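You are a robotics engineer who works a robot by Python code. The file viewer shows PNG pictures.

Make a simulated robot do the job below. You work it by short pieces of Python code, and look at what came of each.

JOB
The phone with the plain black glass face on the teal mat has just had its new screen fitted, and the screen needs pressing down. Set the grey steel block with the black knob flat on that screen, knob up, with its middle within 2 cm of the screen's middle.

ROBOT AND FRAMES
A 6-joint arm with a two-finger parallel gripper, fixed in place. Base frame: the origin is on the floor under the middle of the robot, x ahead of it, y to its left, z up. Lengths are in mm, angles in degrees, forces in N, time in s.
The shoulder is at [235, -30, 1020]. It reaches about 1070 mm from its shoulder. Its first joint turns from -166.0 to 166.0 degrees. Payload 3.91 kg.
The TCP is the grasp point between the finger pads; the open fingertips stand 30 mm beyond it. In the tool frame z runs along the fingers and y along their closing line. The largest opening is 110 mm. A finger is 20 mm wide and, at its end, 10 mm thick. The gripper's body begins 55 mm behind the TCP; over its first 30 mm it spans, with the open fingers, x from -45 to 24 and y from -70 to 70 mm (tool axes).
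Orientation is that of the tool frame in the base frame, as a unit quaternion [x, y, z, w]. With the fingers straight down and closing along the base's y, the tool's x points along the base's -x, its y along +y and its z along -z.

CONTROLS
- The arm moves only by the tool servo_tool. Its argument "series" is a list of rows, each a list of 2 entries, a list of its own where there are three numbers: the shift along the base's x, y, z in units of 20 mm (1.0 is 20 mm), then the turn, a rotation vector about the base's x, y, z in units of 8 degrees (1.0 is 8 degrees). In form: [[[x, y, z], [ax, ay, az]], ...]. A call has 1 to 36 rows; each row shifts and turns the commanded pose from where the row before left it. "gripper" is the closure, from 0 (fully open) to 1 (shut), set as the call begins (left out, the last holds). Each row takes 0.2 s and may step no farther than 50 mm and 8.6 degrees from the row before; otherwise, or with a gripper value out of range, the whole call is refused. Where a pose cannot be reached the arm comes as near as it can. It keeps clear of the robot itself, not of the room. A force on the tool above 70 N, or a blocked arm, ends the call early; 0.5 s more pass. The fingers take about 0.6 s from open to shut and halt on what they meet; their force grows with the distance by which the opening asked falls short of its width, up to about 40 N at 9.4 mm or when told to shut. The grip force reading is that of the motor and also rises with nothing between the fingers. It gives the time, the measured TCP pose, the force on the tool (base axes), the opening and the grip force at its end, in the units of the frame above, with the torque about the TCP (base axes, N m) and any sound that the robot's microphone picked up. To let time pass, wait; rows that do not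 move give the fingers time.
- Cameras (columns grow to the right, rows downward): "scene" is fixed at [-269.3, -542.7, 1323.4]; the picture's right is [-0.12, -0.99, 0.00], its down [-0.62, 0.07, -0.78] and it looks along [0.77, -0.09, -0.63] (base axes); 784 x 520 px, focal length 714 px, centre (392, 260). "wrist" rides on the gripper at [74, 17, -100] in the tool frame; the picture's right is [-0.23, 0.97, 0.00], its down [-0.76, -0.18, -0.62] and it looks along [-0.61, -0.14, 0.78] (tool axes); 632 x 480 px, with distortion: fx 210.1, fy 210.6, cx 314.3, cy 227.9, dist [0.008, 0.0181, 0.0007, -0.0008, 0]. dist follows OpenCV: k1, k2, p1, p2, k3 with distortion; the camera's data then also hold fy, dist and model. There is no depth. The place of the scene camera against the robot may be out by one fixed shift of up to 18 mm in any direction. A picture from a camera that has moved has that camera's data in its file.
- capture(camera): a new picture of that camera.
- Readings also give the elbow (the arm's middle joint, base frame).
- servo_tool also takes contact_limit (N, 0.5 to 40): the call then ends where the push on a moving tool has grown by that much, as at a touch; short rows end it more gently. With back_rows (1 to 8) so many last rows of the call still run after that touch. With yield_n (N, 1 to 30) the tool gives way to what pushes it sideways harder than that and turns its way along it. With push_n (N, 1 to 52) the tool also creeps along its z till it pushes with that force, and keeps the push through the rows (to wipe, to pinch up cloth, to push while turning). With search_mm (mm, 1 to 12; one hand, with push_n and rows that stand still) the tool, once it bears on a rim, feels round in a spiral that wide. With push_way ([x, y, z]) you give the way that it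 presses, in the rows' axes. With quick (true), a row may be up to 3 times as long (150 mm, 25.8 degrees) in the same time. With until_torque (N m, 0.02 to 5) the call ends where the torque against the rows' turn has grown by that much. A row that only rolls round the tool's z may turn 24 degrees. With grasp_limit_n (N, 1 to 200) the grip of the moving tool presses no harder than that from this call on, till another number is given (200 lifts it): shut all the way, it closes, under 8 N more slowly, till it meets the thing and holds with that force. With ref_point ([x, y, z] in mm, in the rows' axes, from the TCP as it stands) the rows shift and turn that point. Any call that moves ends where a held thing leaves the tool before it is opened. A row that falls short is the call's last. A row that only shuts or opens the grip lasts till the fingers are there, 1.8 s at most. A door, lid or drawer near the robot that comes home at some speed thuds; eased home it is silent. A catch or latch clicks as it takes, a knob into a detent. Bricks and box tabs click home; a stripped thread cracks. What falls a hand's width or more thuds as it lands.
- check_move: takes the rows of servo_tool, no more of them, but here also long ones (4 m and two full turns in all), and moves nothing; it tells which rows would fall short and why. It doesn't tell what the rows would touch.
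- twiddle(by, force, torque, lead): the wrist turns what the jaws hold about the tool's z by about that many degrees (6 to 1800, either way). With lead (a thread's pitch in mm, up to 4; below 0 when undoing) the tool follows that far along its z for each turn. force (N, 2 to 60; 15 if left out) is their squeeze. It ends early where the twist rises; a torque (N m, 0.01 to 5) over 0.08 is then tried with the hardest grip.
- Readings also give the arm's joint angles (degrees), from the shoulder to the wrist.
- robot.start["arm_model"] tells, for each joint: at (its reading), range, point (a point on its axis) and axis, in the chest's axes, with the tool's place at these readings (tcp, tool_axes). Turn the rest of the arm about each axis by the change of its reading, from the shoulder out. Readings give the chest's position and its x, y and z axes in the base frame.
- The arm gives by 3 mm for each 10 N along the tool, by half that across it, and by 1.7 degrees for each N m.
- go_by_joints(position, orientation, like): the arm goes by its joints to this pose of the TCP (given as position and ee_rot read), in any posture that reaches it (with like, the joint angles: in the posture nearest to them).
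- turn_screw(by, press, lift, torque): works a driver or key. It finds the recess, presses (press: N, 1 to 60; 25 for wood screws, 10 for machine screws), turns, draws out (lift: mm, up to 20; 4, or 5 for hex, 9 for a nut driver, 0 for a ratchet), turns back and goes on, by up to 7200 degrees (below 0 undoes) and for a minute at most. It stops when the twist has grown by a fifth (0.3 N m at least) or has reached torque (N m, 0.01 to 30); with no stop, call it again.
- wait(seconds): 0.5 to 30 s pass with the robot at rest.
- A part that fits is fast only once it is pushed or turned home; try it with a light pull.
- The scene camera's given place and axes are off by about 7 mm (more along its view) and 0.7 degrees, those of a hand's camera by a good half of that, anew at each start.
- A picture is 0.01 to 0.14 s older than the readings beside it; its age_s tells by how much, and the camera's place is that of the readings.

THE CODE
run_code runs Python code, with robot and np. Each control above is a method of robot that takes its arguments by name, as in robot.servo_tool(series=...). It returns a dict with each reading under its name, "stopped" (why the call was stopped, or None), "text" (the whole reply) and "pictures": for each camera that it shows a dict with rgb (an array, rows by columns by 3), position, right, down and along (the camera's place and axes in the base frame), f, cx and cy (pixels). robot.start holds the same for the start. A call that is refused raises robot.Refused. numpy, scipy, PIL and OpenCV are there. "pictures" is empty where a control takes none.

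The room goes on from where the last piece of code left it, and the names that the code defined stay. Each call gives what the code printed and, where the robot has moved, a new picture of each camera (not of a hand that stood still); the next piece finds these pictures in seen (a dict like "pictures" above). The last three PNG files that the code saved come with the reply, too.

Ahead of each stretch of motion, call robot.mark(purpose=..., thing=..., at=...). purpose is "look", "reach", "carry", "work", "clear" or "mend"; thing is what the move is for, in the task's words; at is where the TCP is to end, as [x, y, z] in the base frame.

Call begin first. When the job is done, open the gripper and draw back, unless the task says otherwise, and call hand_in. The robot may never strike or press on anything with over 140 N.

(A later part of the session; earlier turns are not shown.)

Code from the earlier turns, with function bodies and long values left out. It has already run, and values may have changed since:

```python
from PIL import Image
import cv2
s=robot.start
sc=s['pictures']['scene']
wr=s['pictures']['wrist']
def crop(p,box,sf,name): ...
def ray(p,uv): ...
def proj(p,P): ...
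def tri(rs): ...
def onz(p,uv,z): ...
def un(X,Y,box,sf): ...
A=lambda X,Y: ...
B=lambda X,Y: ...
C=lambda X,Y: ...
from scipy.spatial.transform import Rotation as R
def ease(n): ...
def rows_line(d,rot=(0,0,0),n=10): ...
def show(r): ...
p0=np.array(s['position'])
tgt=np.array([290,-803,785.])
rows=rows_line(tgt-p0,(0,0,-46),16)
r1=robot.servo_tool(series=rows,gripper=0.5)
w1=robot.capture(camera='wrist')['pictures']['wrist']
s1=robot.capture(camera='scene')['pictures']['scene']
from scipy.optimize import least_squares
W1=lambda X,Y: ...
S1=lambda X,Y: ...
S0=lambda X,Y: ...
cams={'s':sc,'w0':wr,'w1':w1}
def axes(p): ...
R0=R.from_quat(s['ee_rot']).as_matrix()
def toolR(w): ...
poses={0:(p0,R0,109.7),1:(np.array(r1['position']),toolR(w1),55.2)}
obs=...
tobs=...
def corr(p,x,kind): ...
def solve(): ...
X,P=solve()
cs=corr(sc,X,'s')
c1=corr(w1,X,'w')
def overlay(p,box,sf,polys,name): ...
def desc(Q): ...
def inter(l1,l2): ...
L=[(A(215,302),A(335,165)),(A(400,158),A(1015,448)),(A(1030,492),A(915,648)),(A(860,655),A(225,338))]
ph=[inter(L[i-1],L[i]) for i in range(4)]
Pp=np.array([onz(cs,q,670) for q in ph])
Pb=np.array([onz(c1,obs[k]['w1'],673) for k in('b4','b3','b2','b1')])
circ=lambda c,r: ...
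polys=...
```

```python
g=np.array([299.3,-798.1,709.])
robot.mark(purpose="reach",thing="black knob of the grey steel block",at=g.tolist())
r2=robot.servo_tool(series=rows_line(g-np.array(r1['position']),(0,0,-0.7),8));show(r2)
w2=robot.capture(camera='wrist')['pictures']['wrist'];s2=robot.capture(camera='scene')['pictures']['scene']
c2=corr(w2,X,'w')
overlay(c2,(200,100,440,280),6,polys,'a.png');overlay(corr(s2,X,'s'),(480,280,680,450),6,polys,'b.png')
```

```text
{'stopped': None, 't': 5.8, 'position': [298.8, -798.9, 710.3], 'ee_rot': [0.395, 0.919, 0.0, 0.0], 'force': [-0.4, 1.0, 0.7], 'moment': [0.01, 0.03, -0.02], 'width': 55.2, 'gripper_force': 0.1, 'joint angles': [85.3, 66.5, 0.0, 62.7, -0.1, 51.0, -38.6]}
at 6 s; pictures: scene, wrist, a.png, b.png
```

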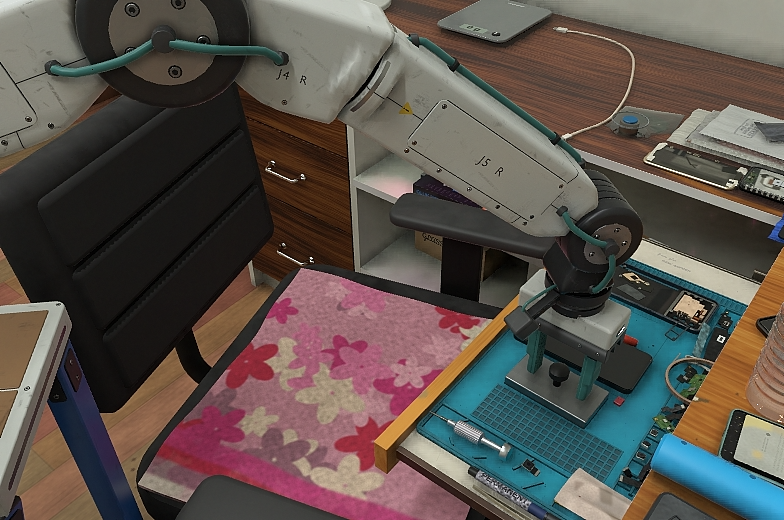

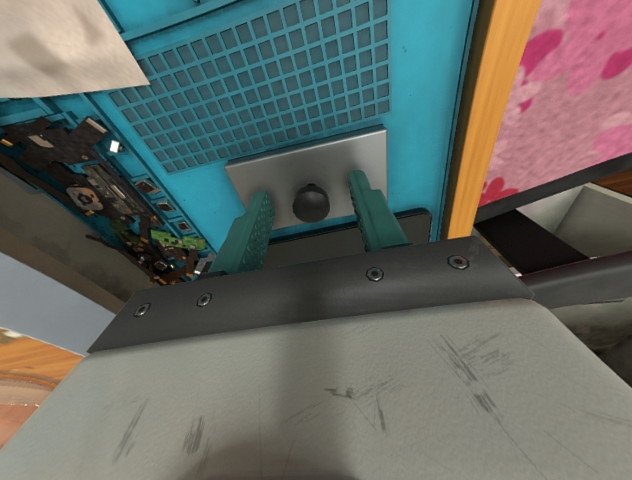

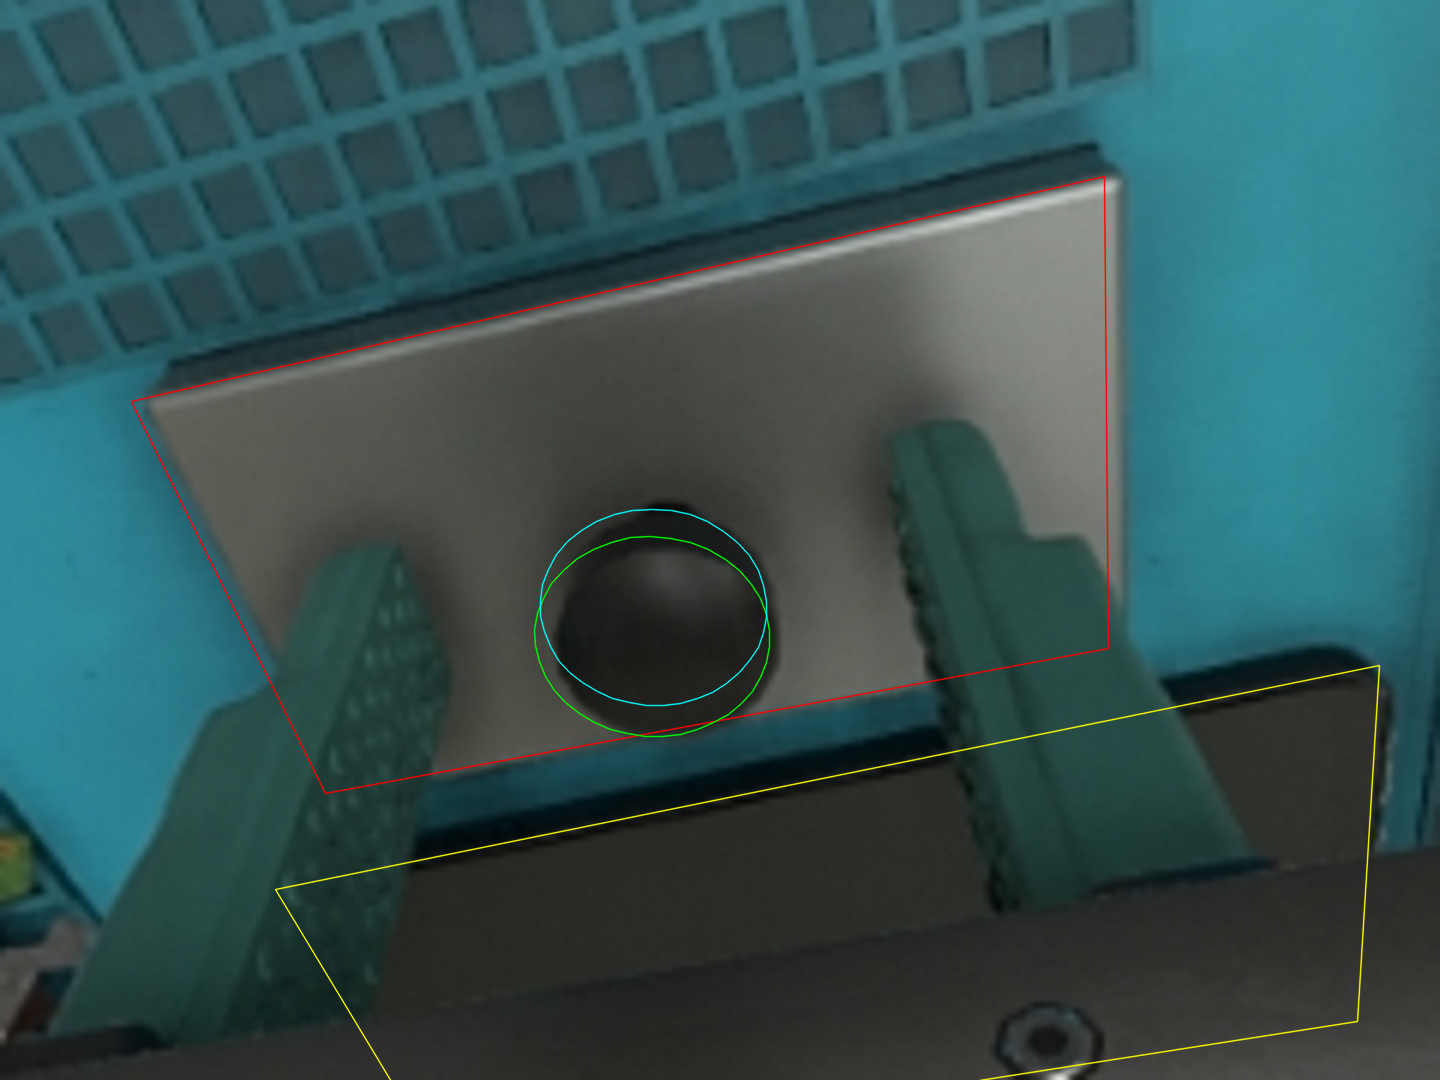

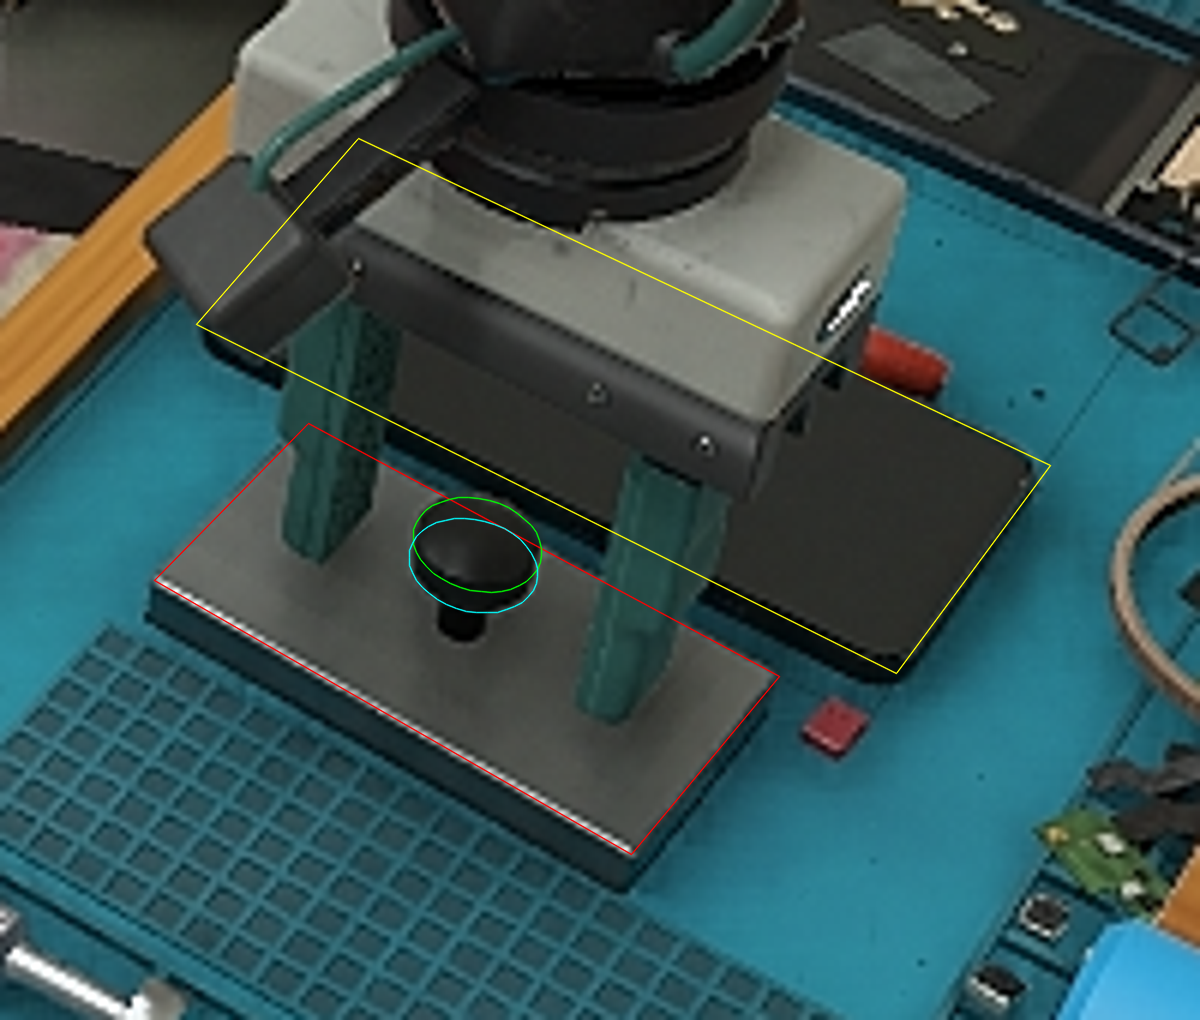

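```python
robot.mark(purpose="reach",thing="black knob of the grey steel block",at=[300.3,-797.4,710])
r3=robot.servo_tool(series=[[[1.5/20,1.5/20,0],[0,0,0]]]+[[[0,0,0],[0,0,0]]]*4,gripper=1.0);show(r3)
w3=robot.capture(camera='wrist')['pictures']['wrist']
overlay(corr(w3,X,'w'),(200,100,440,280),5,polys,'a.png')
```

```text
{'stopped': None, 't': 6.8, 'position': [300.3, -796.8, 708.9], 'ee_rot': [0.395, 0.919, 0.001, 0.0], 'force': [0.8, 1.1, 0.4], 'moment': [0.02, -0.05, 0.1], 'width': 23.4, 'gripper_force': 39.7, 'joint angles': [85.1, 66.4, 0.0, 62.9, 0.0, 50.8, -38.5]}
at 7 s; pictures: scene, wrist, a.png
```

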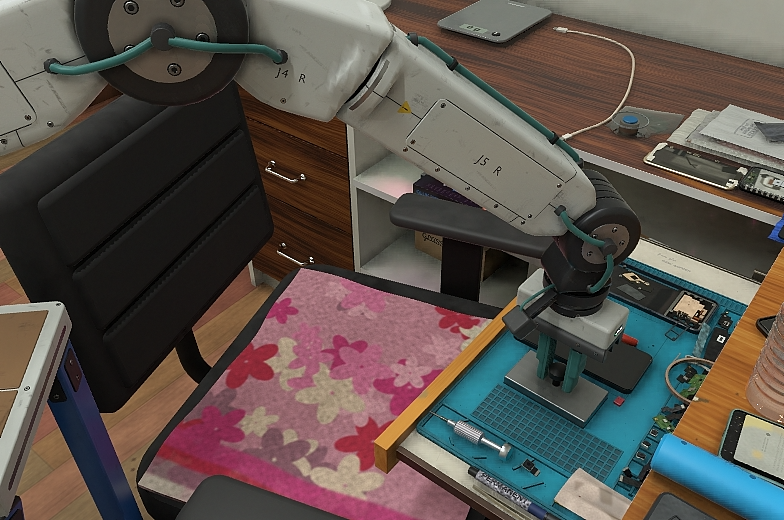

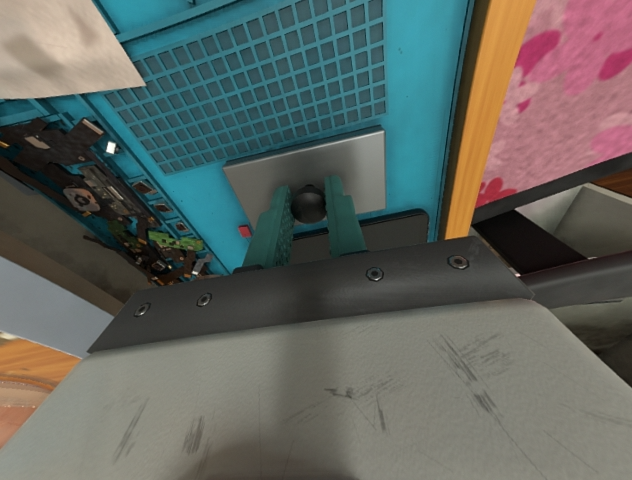

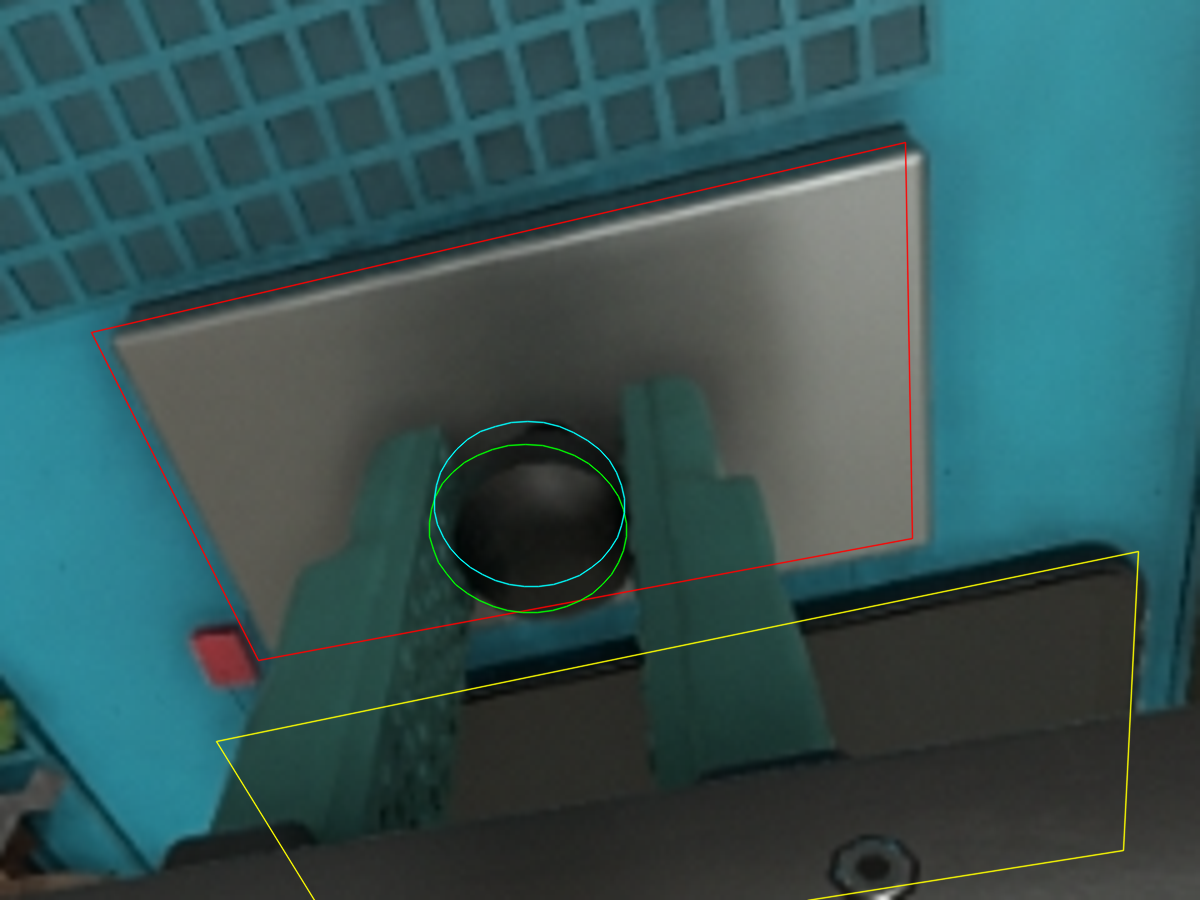

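```python
st=np.array(r3['position']); e=np.array([363.3,-850.3,733.])
robot.mark(purpose="carry",thing="grey steel block with the black knob",at=[363.3,-850.3,718])
n=14;t=np.linspace(0,1,n+1);sm=lambda u:(lambda v:3*v**2-2*v**3)(np.clip(u,0,1))
h=sm((t-0.25)/0.68);z=st[2]+38*sm(t/0.45)-(st[2]+38-e[2])*sm((t-0.62)/0.38)
path=np.c_[st[0]+h*(e[0]-st[0]),st[1]+h*(e[1]-st[1]),z]
rows=[[(d/20).tolist(),[0,0,float(k*1.8/8)]] for d,k in zip(np.diff(path,axis=0),np.diff(h))]
r4=robot.servo_tool(series=rows);show(r4)
w4=robot.capture(camera='wrist')['pictures']['wrist'];s4=robot.capture(camera='scene')['pictures']['scene']
overlay(corr(w4,X,'w'),(180,90,460,290),5,polys[:1],'a.png');overlay(corr(s4,X,'s'),(480,270,680,440),6,polys[:1],'b.png')
```

```text
{'stopped': None, 't': 10.1, 'position': [362.3, -850.8, 732.9], 'ee_rot': [0.382, 0.924, -0.002, -0.002], 'force': [-0.1, -0.3, -5.2], 'moment': [-0.02, 0.02, 0.0], 'width': 23.4, 'gripper_force': 39.5, 'joint angles': [81.0, 75.0, 0.0, 41.2, -0.3, 63.7, -35.8]}
at 10 s; pictures: scene, wrist, a.png, b.png
```

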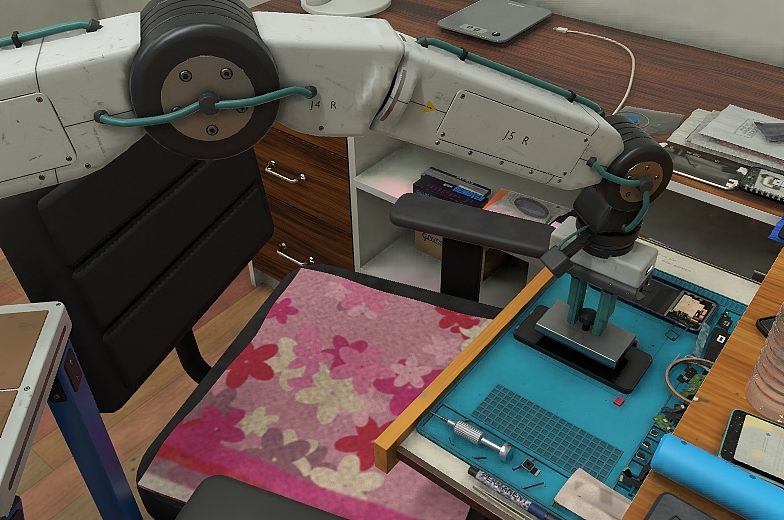

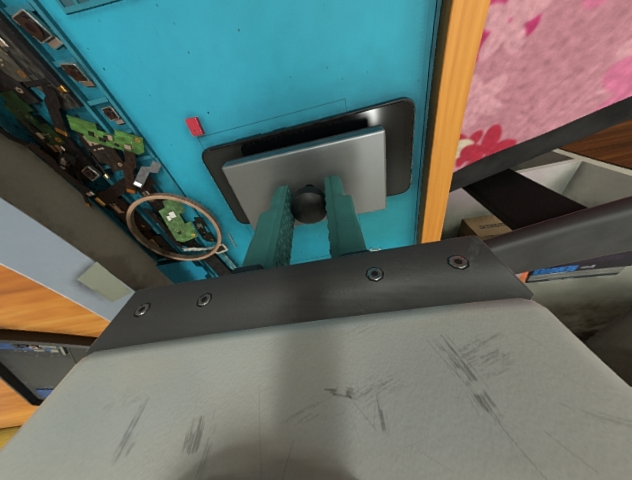

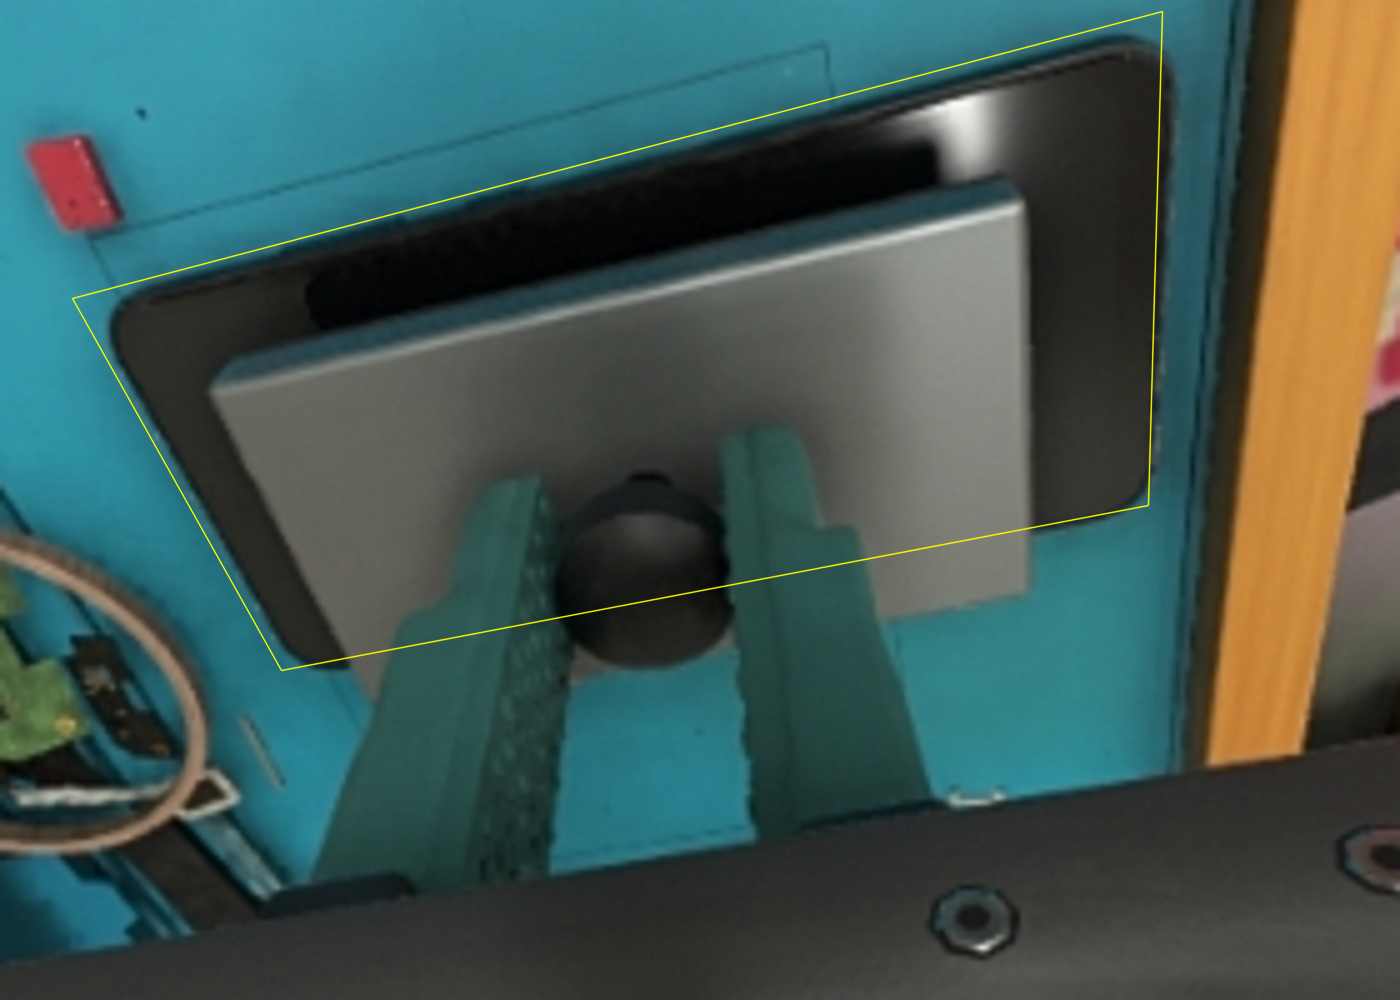

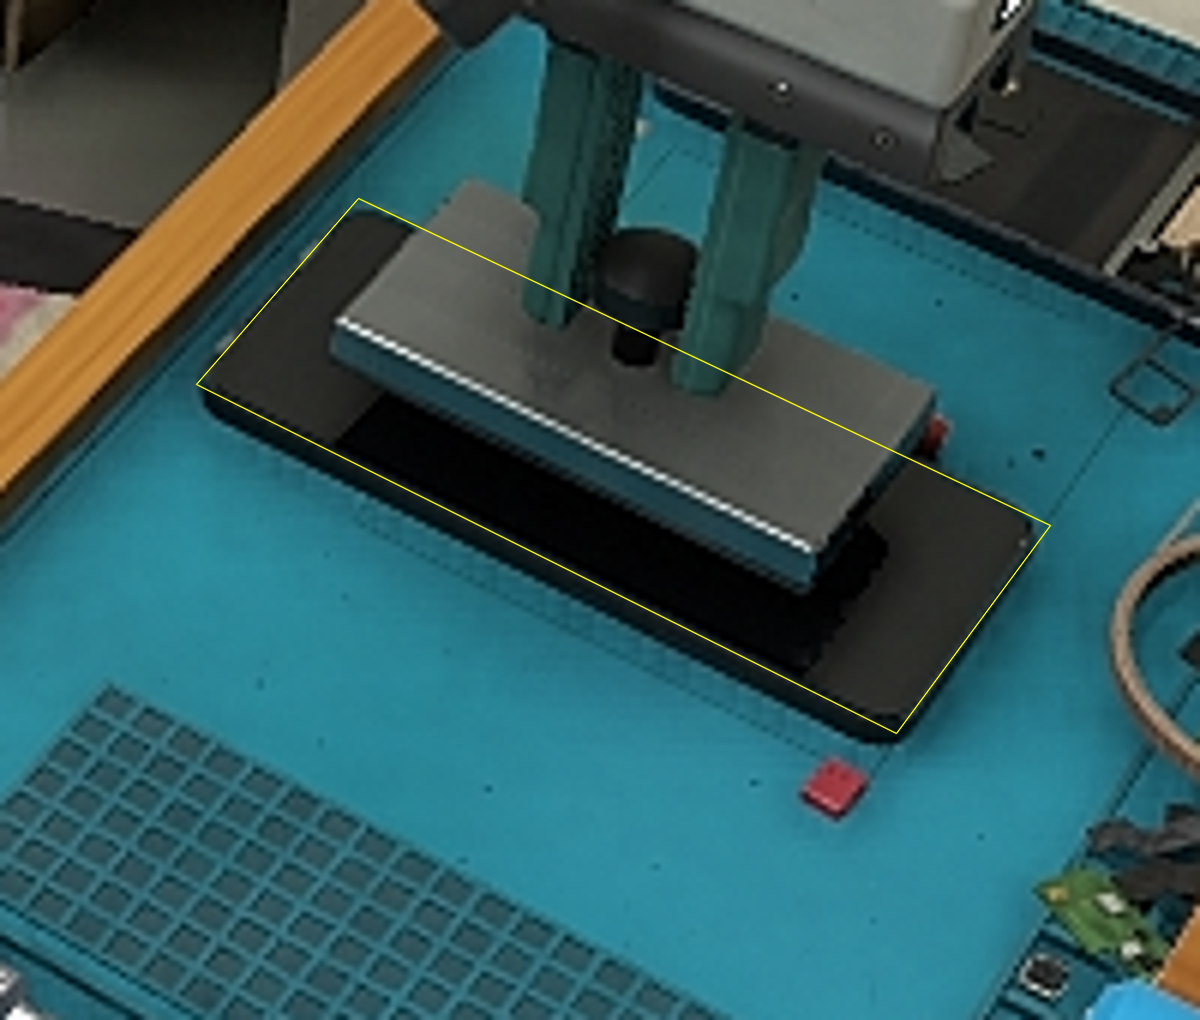

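```python
robot.mark(purpose="carry",thing="grey steel block onto the phone's screen",at=[364.5,-850.5,717])
rows=[[[0.7/20,0.1/20,-3/20],[0,0,0]]]*3+[[[0,0,-2/20],[0,0,0]]]+[[[0,0,-1/20],[0,0,0]]]*10
r5=robot.servo_tool(series=rows,contact_limit=4.5);show(r5);print(r5['text'])
w5=robot.capture(camera='wrist')['pictures']['wrist'];s5=robot.capture(camera='scene')['pictures']['scene']
crop(w5,(180,90,460,290),5,'a.png');crop(s5,(480,270,680,440),6,'b.png')
```

```text
{'stopped': "stopped in row 12: the force on the tool changed by as much as was asked; the commanded pose now lies on the row's line, as far along as the tool got", 't': 13.0, 'position': [366.4, -849.8, 717.6], 'ee_rot': [0.382, 0.924, -0.002, -0.002], 'force': [0.6, 0.1, -5.3], 'moment': [-0.05, 0.03, 0.01], 'width': 23.4, 'gripper_force': 39.7, 'joint angles': [80.9, 76.6, 0.0, 40.3, -0.3, 63.0, -35.6]}
t: 13.0
position: [366.4, -849.8, 717.6]
ee_rot: [0.382, 0.924, -0.002, -0.002]
force: [0.6, 0.1, -5.3]
moment: [-0.05, 0.03, 0.01]
width: 23.4
gripper_force: 39.7
joint angles: [80.9, 76.6, 0.0, 40.3, -0.3, 63.0, -35.6]
elbow: [304.3, -451.7, 1080.8]
joints allow a turn about the tool's z of: [200.0, -130.0]
chest position: [235.1, -0.9, 1019.8]
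chest axes: [[1.0, 0.0, -0.0001], [0.0, 1.0, 0.0003], [0.0001, -0.0003, 1.0]]
stopped in row 12: the force on the tool changed by as much as was asked; the commanded pose now lies on the row's line, as far along as the tool got
at 13 s; pictures: scene, wrist, a.png, b.png
```

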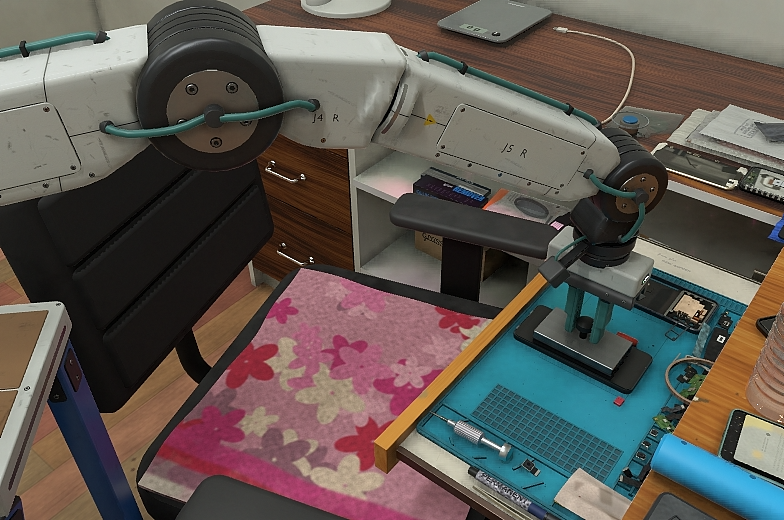

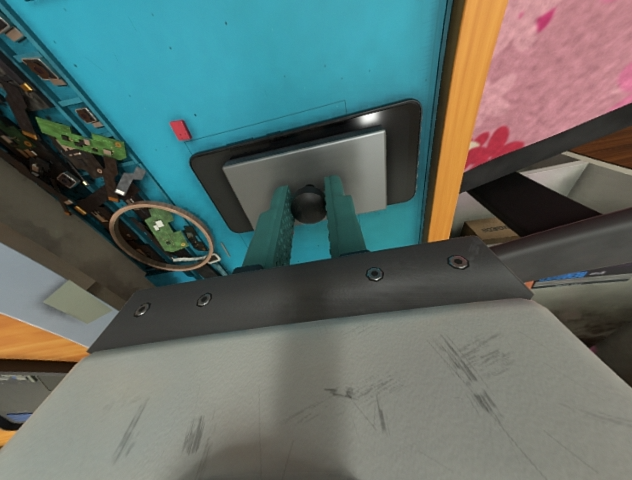

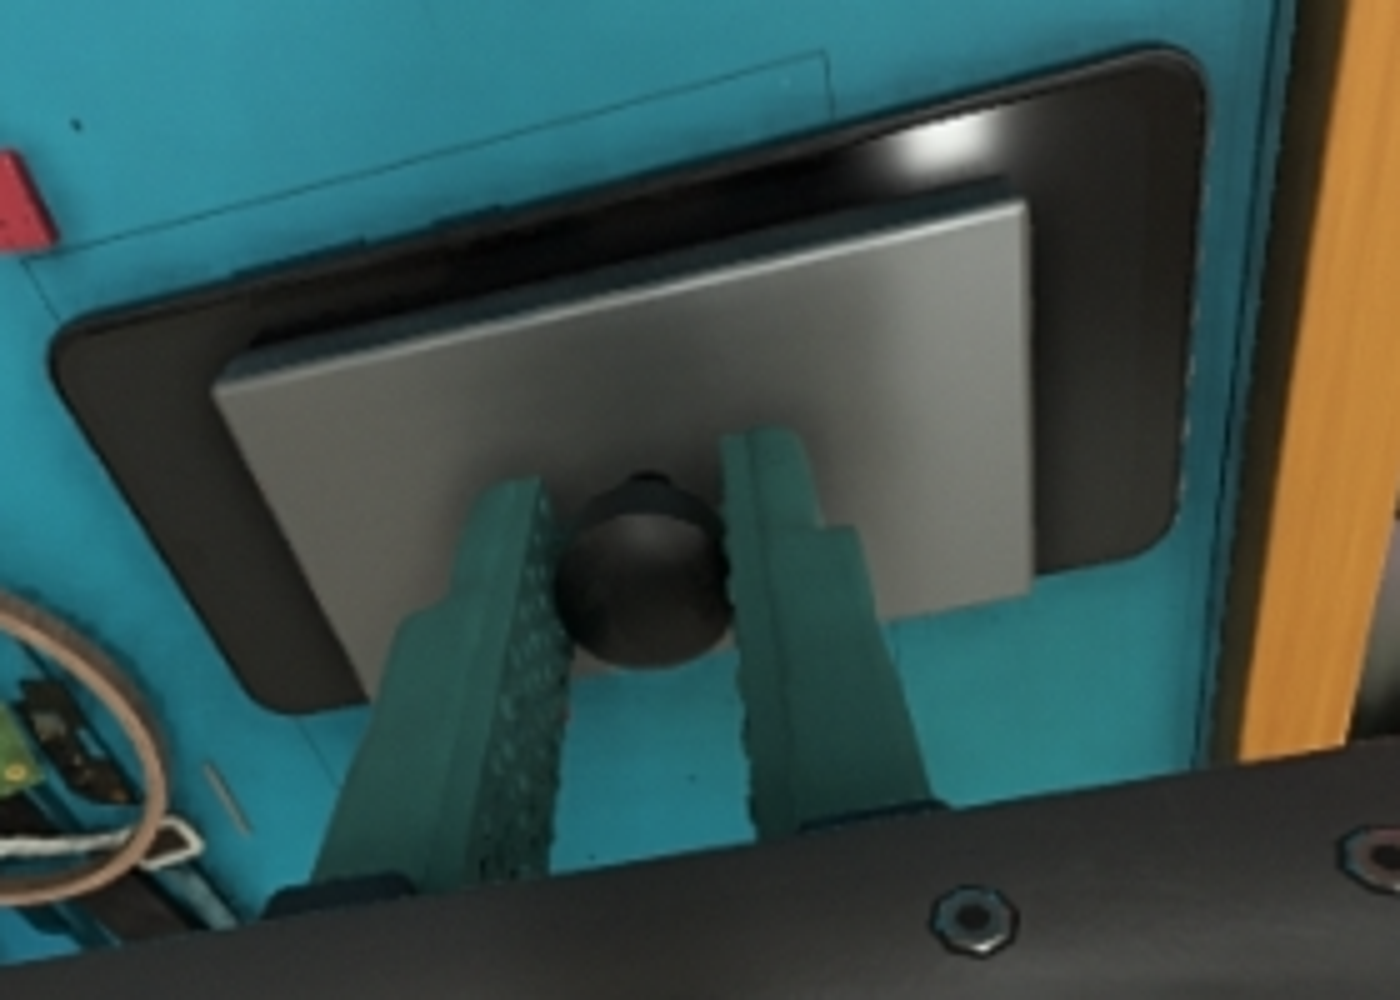

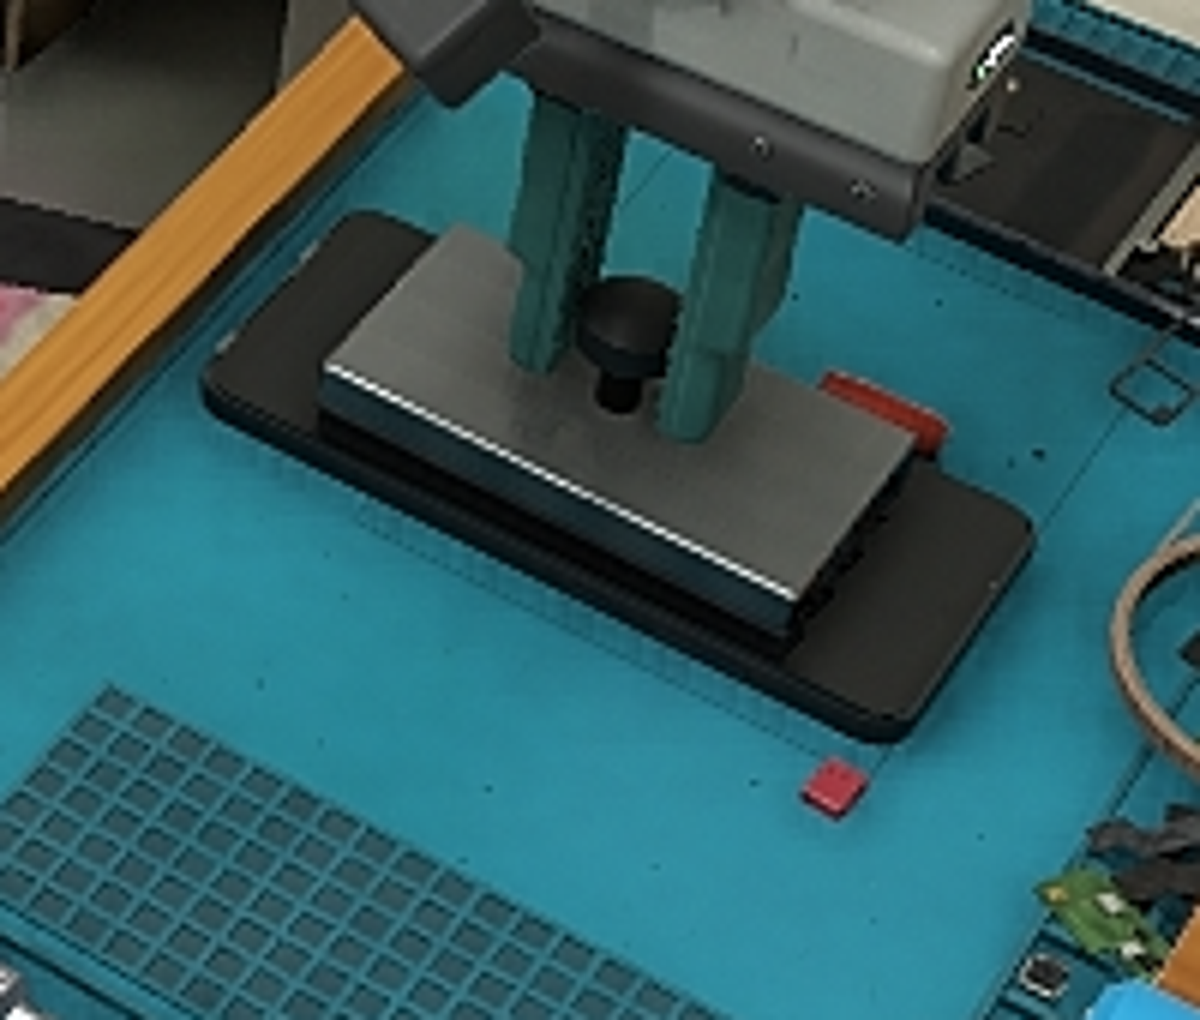

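```python
robot.mark(purpose="carry",thing="grey steel block onto the phone's screen",at=[366,-850,716.5])
r6=robot.servo_tool(series=[[[0,0,-1.1/20],[0,0,0]]]*2+[[[0,0,0],[0,0,0]]]*3);show(r6)
```

```text
{'stopped': None, 't': 14.1, 'position': [366.5, -849.8, 717.4], 'ee_rot': [0.385, 0.923, -0.004, -0.003], 'force': [-0.3, 0.3, -1.6], 'moment': [-0.04, 0.18, -0.01], 'width': 23.4, 'gripper_force': 39.9, 'joint angles': [80.8, 76.6, 0.0, 40.3, -0.5, 62.9, -35.4]}
at 14 s; pictures: scene, wrist
```

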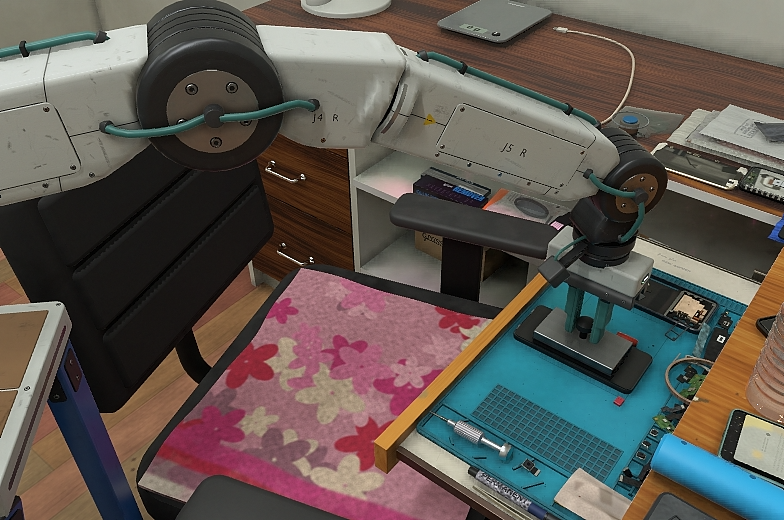

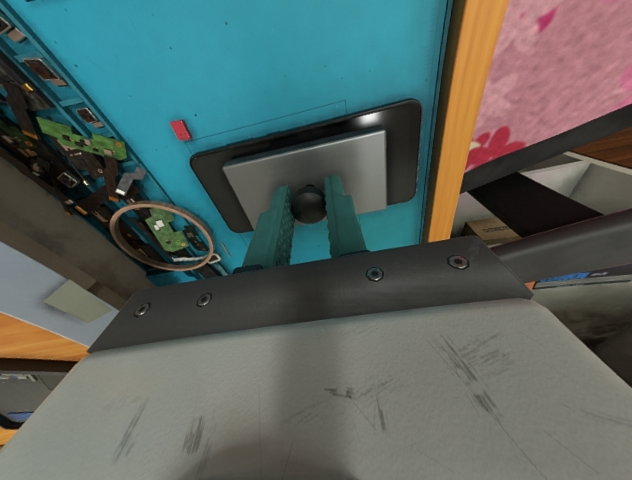

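```python
st=np.array(r6['position']); e=st+[-15,45,140]
robot.mark(purpose="clear",thing="grey steel block with the black knob",at=e.tolist())
n=10;t=np.linspace(0,1,n+1);h=sm((t-0.35)/0.65)
path=np.c_[st[0]+h*(e[0]-st[0]),st[1]+h*(e[1]-st[1]),st[2]+140*sm(t)]
rows=[[[0,0,0],[0,0,0]]]*4+[[(d/20).tolist(),[0,0,0]] for d in np.diff(path,axis=0)]
r7=robot.servo_tool(series=rows,gripper=0.0);show(r7)
w7=robot.capture(camera='wrist')['pictures']['wrist'];s7=robot.capture(camera='scene')['pictures']['scene']
crop(w7,(200,90,400,240),6,'a.png');overlay(corr(s7,X,'s'),(480,280,680,450),6,polys[:1],'b.png')
```

```text
{'stopped': None, 't': 19.2, 'position': [351.2, -805.3, 855.2], 'ee_rot': [0.384, 0.923, -0.001, -0.001], 'force': [-0.9, -0.2, -1.2], 'moment': [0.01, 0.02, -0.02], 'width': 110.2, 'gripper_force': 0.0, 'joint angles': [81.5, 56.9, 0.0, 60.3, -0.2, 62.8, -36.2]}
at 19 s; pictures: scene, wrist, a.png, b.png
```

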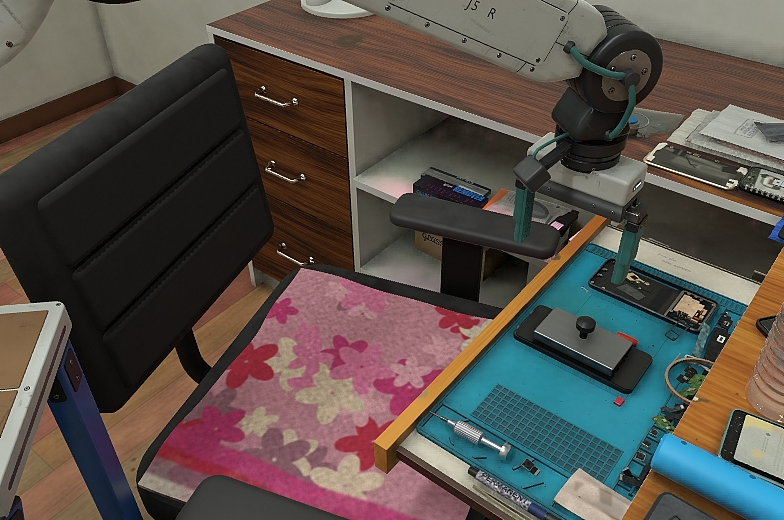

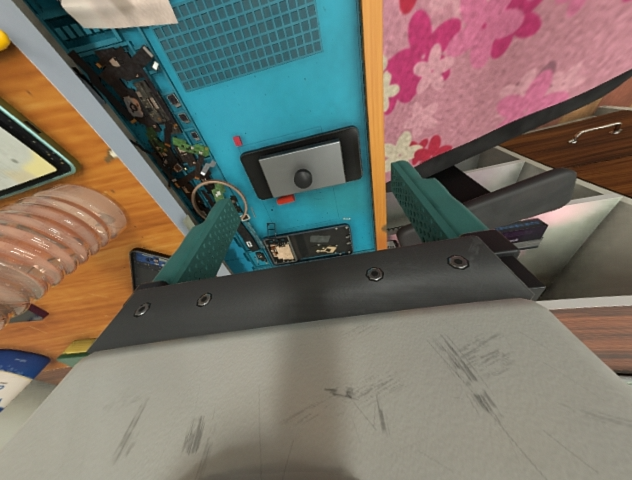

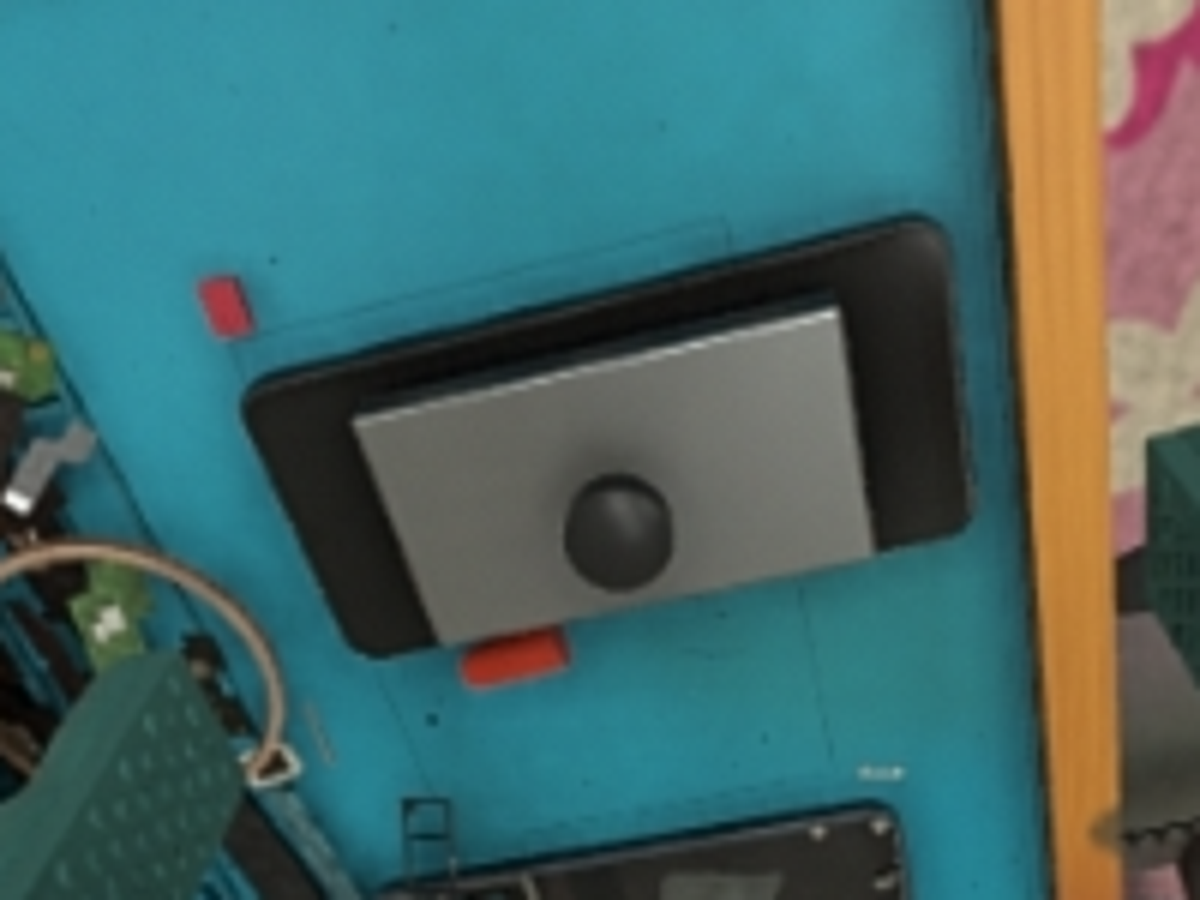

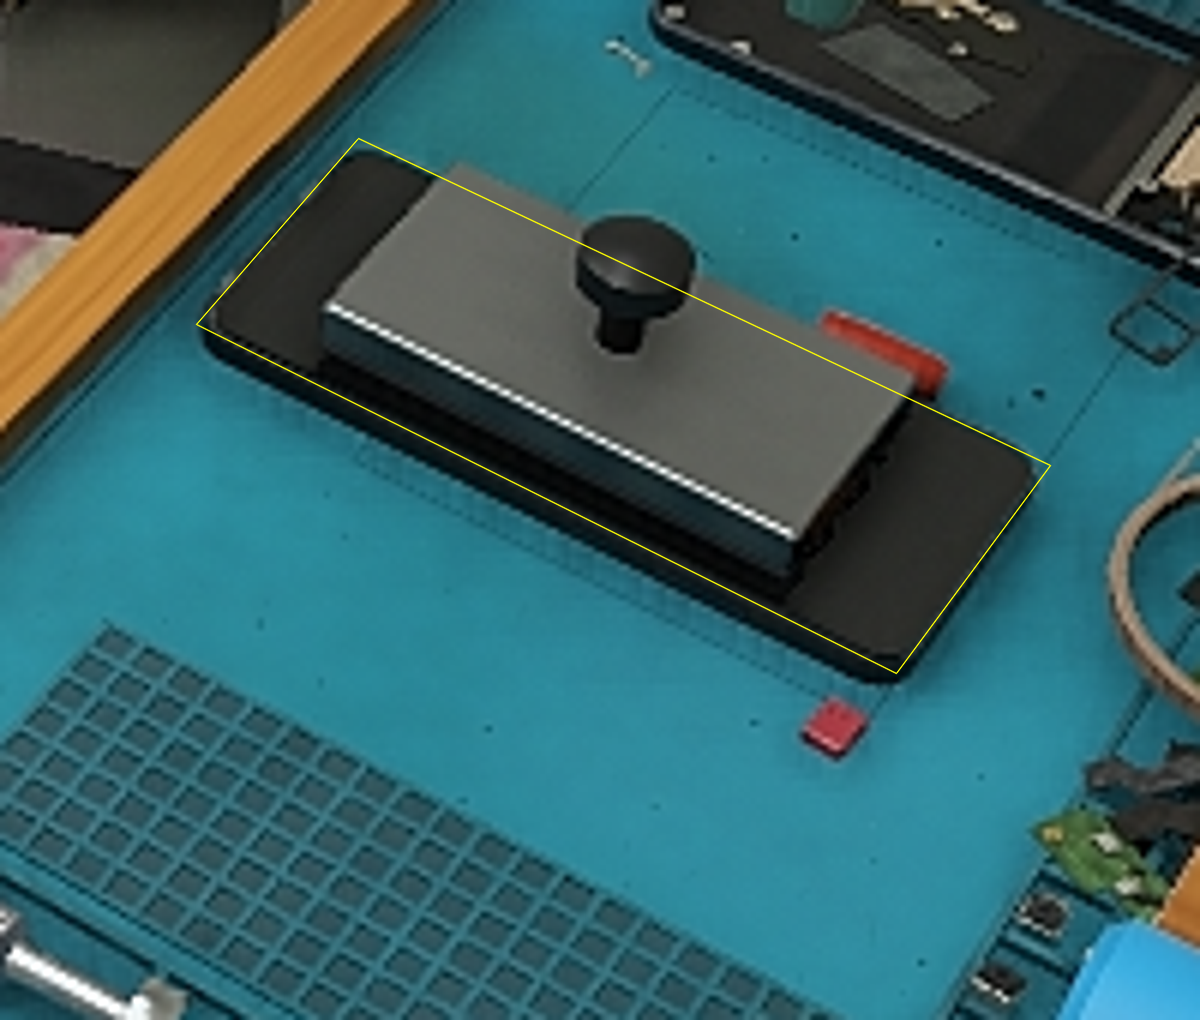

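```python
W7=lambda X_,Y_:un(X_,Y_,(200,90),6);c7=corr(w7,X,'w')
Q=np.array([tri([ray(cs,a),ray(c7,b)])[0] for a,b in [(A(325,306),W7(838,306)),(A(458,163),W7(875,553)),(A(917,374),W7(440,645)),(A(795,538),W7(353,418))]])
print(Q,Q.mean(0),'offset',np.linalg.norm((Q.mean(0)-Pp.mean(0))[:2]))
```

```text
[[ 386.  -793.4  678.7]
 [ 427.  -835.   678.2]
 [ 348.8 -910.9  680.5]
 [ 308.3 -869.4  679.3]] [ 367.5 -852.2  679.2] offset 5.733114529959715
at 19 s; pictures: none, as the robot has not moved
```

Request:
hand_in()

```text
Handed in.
```

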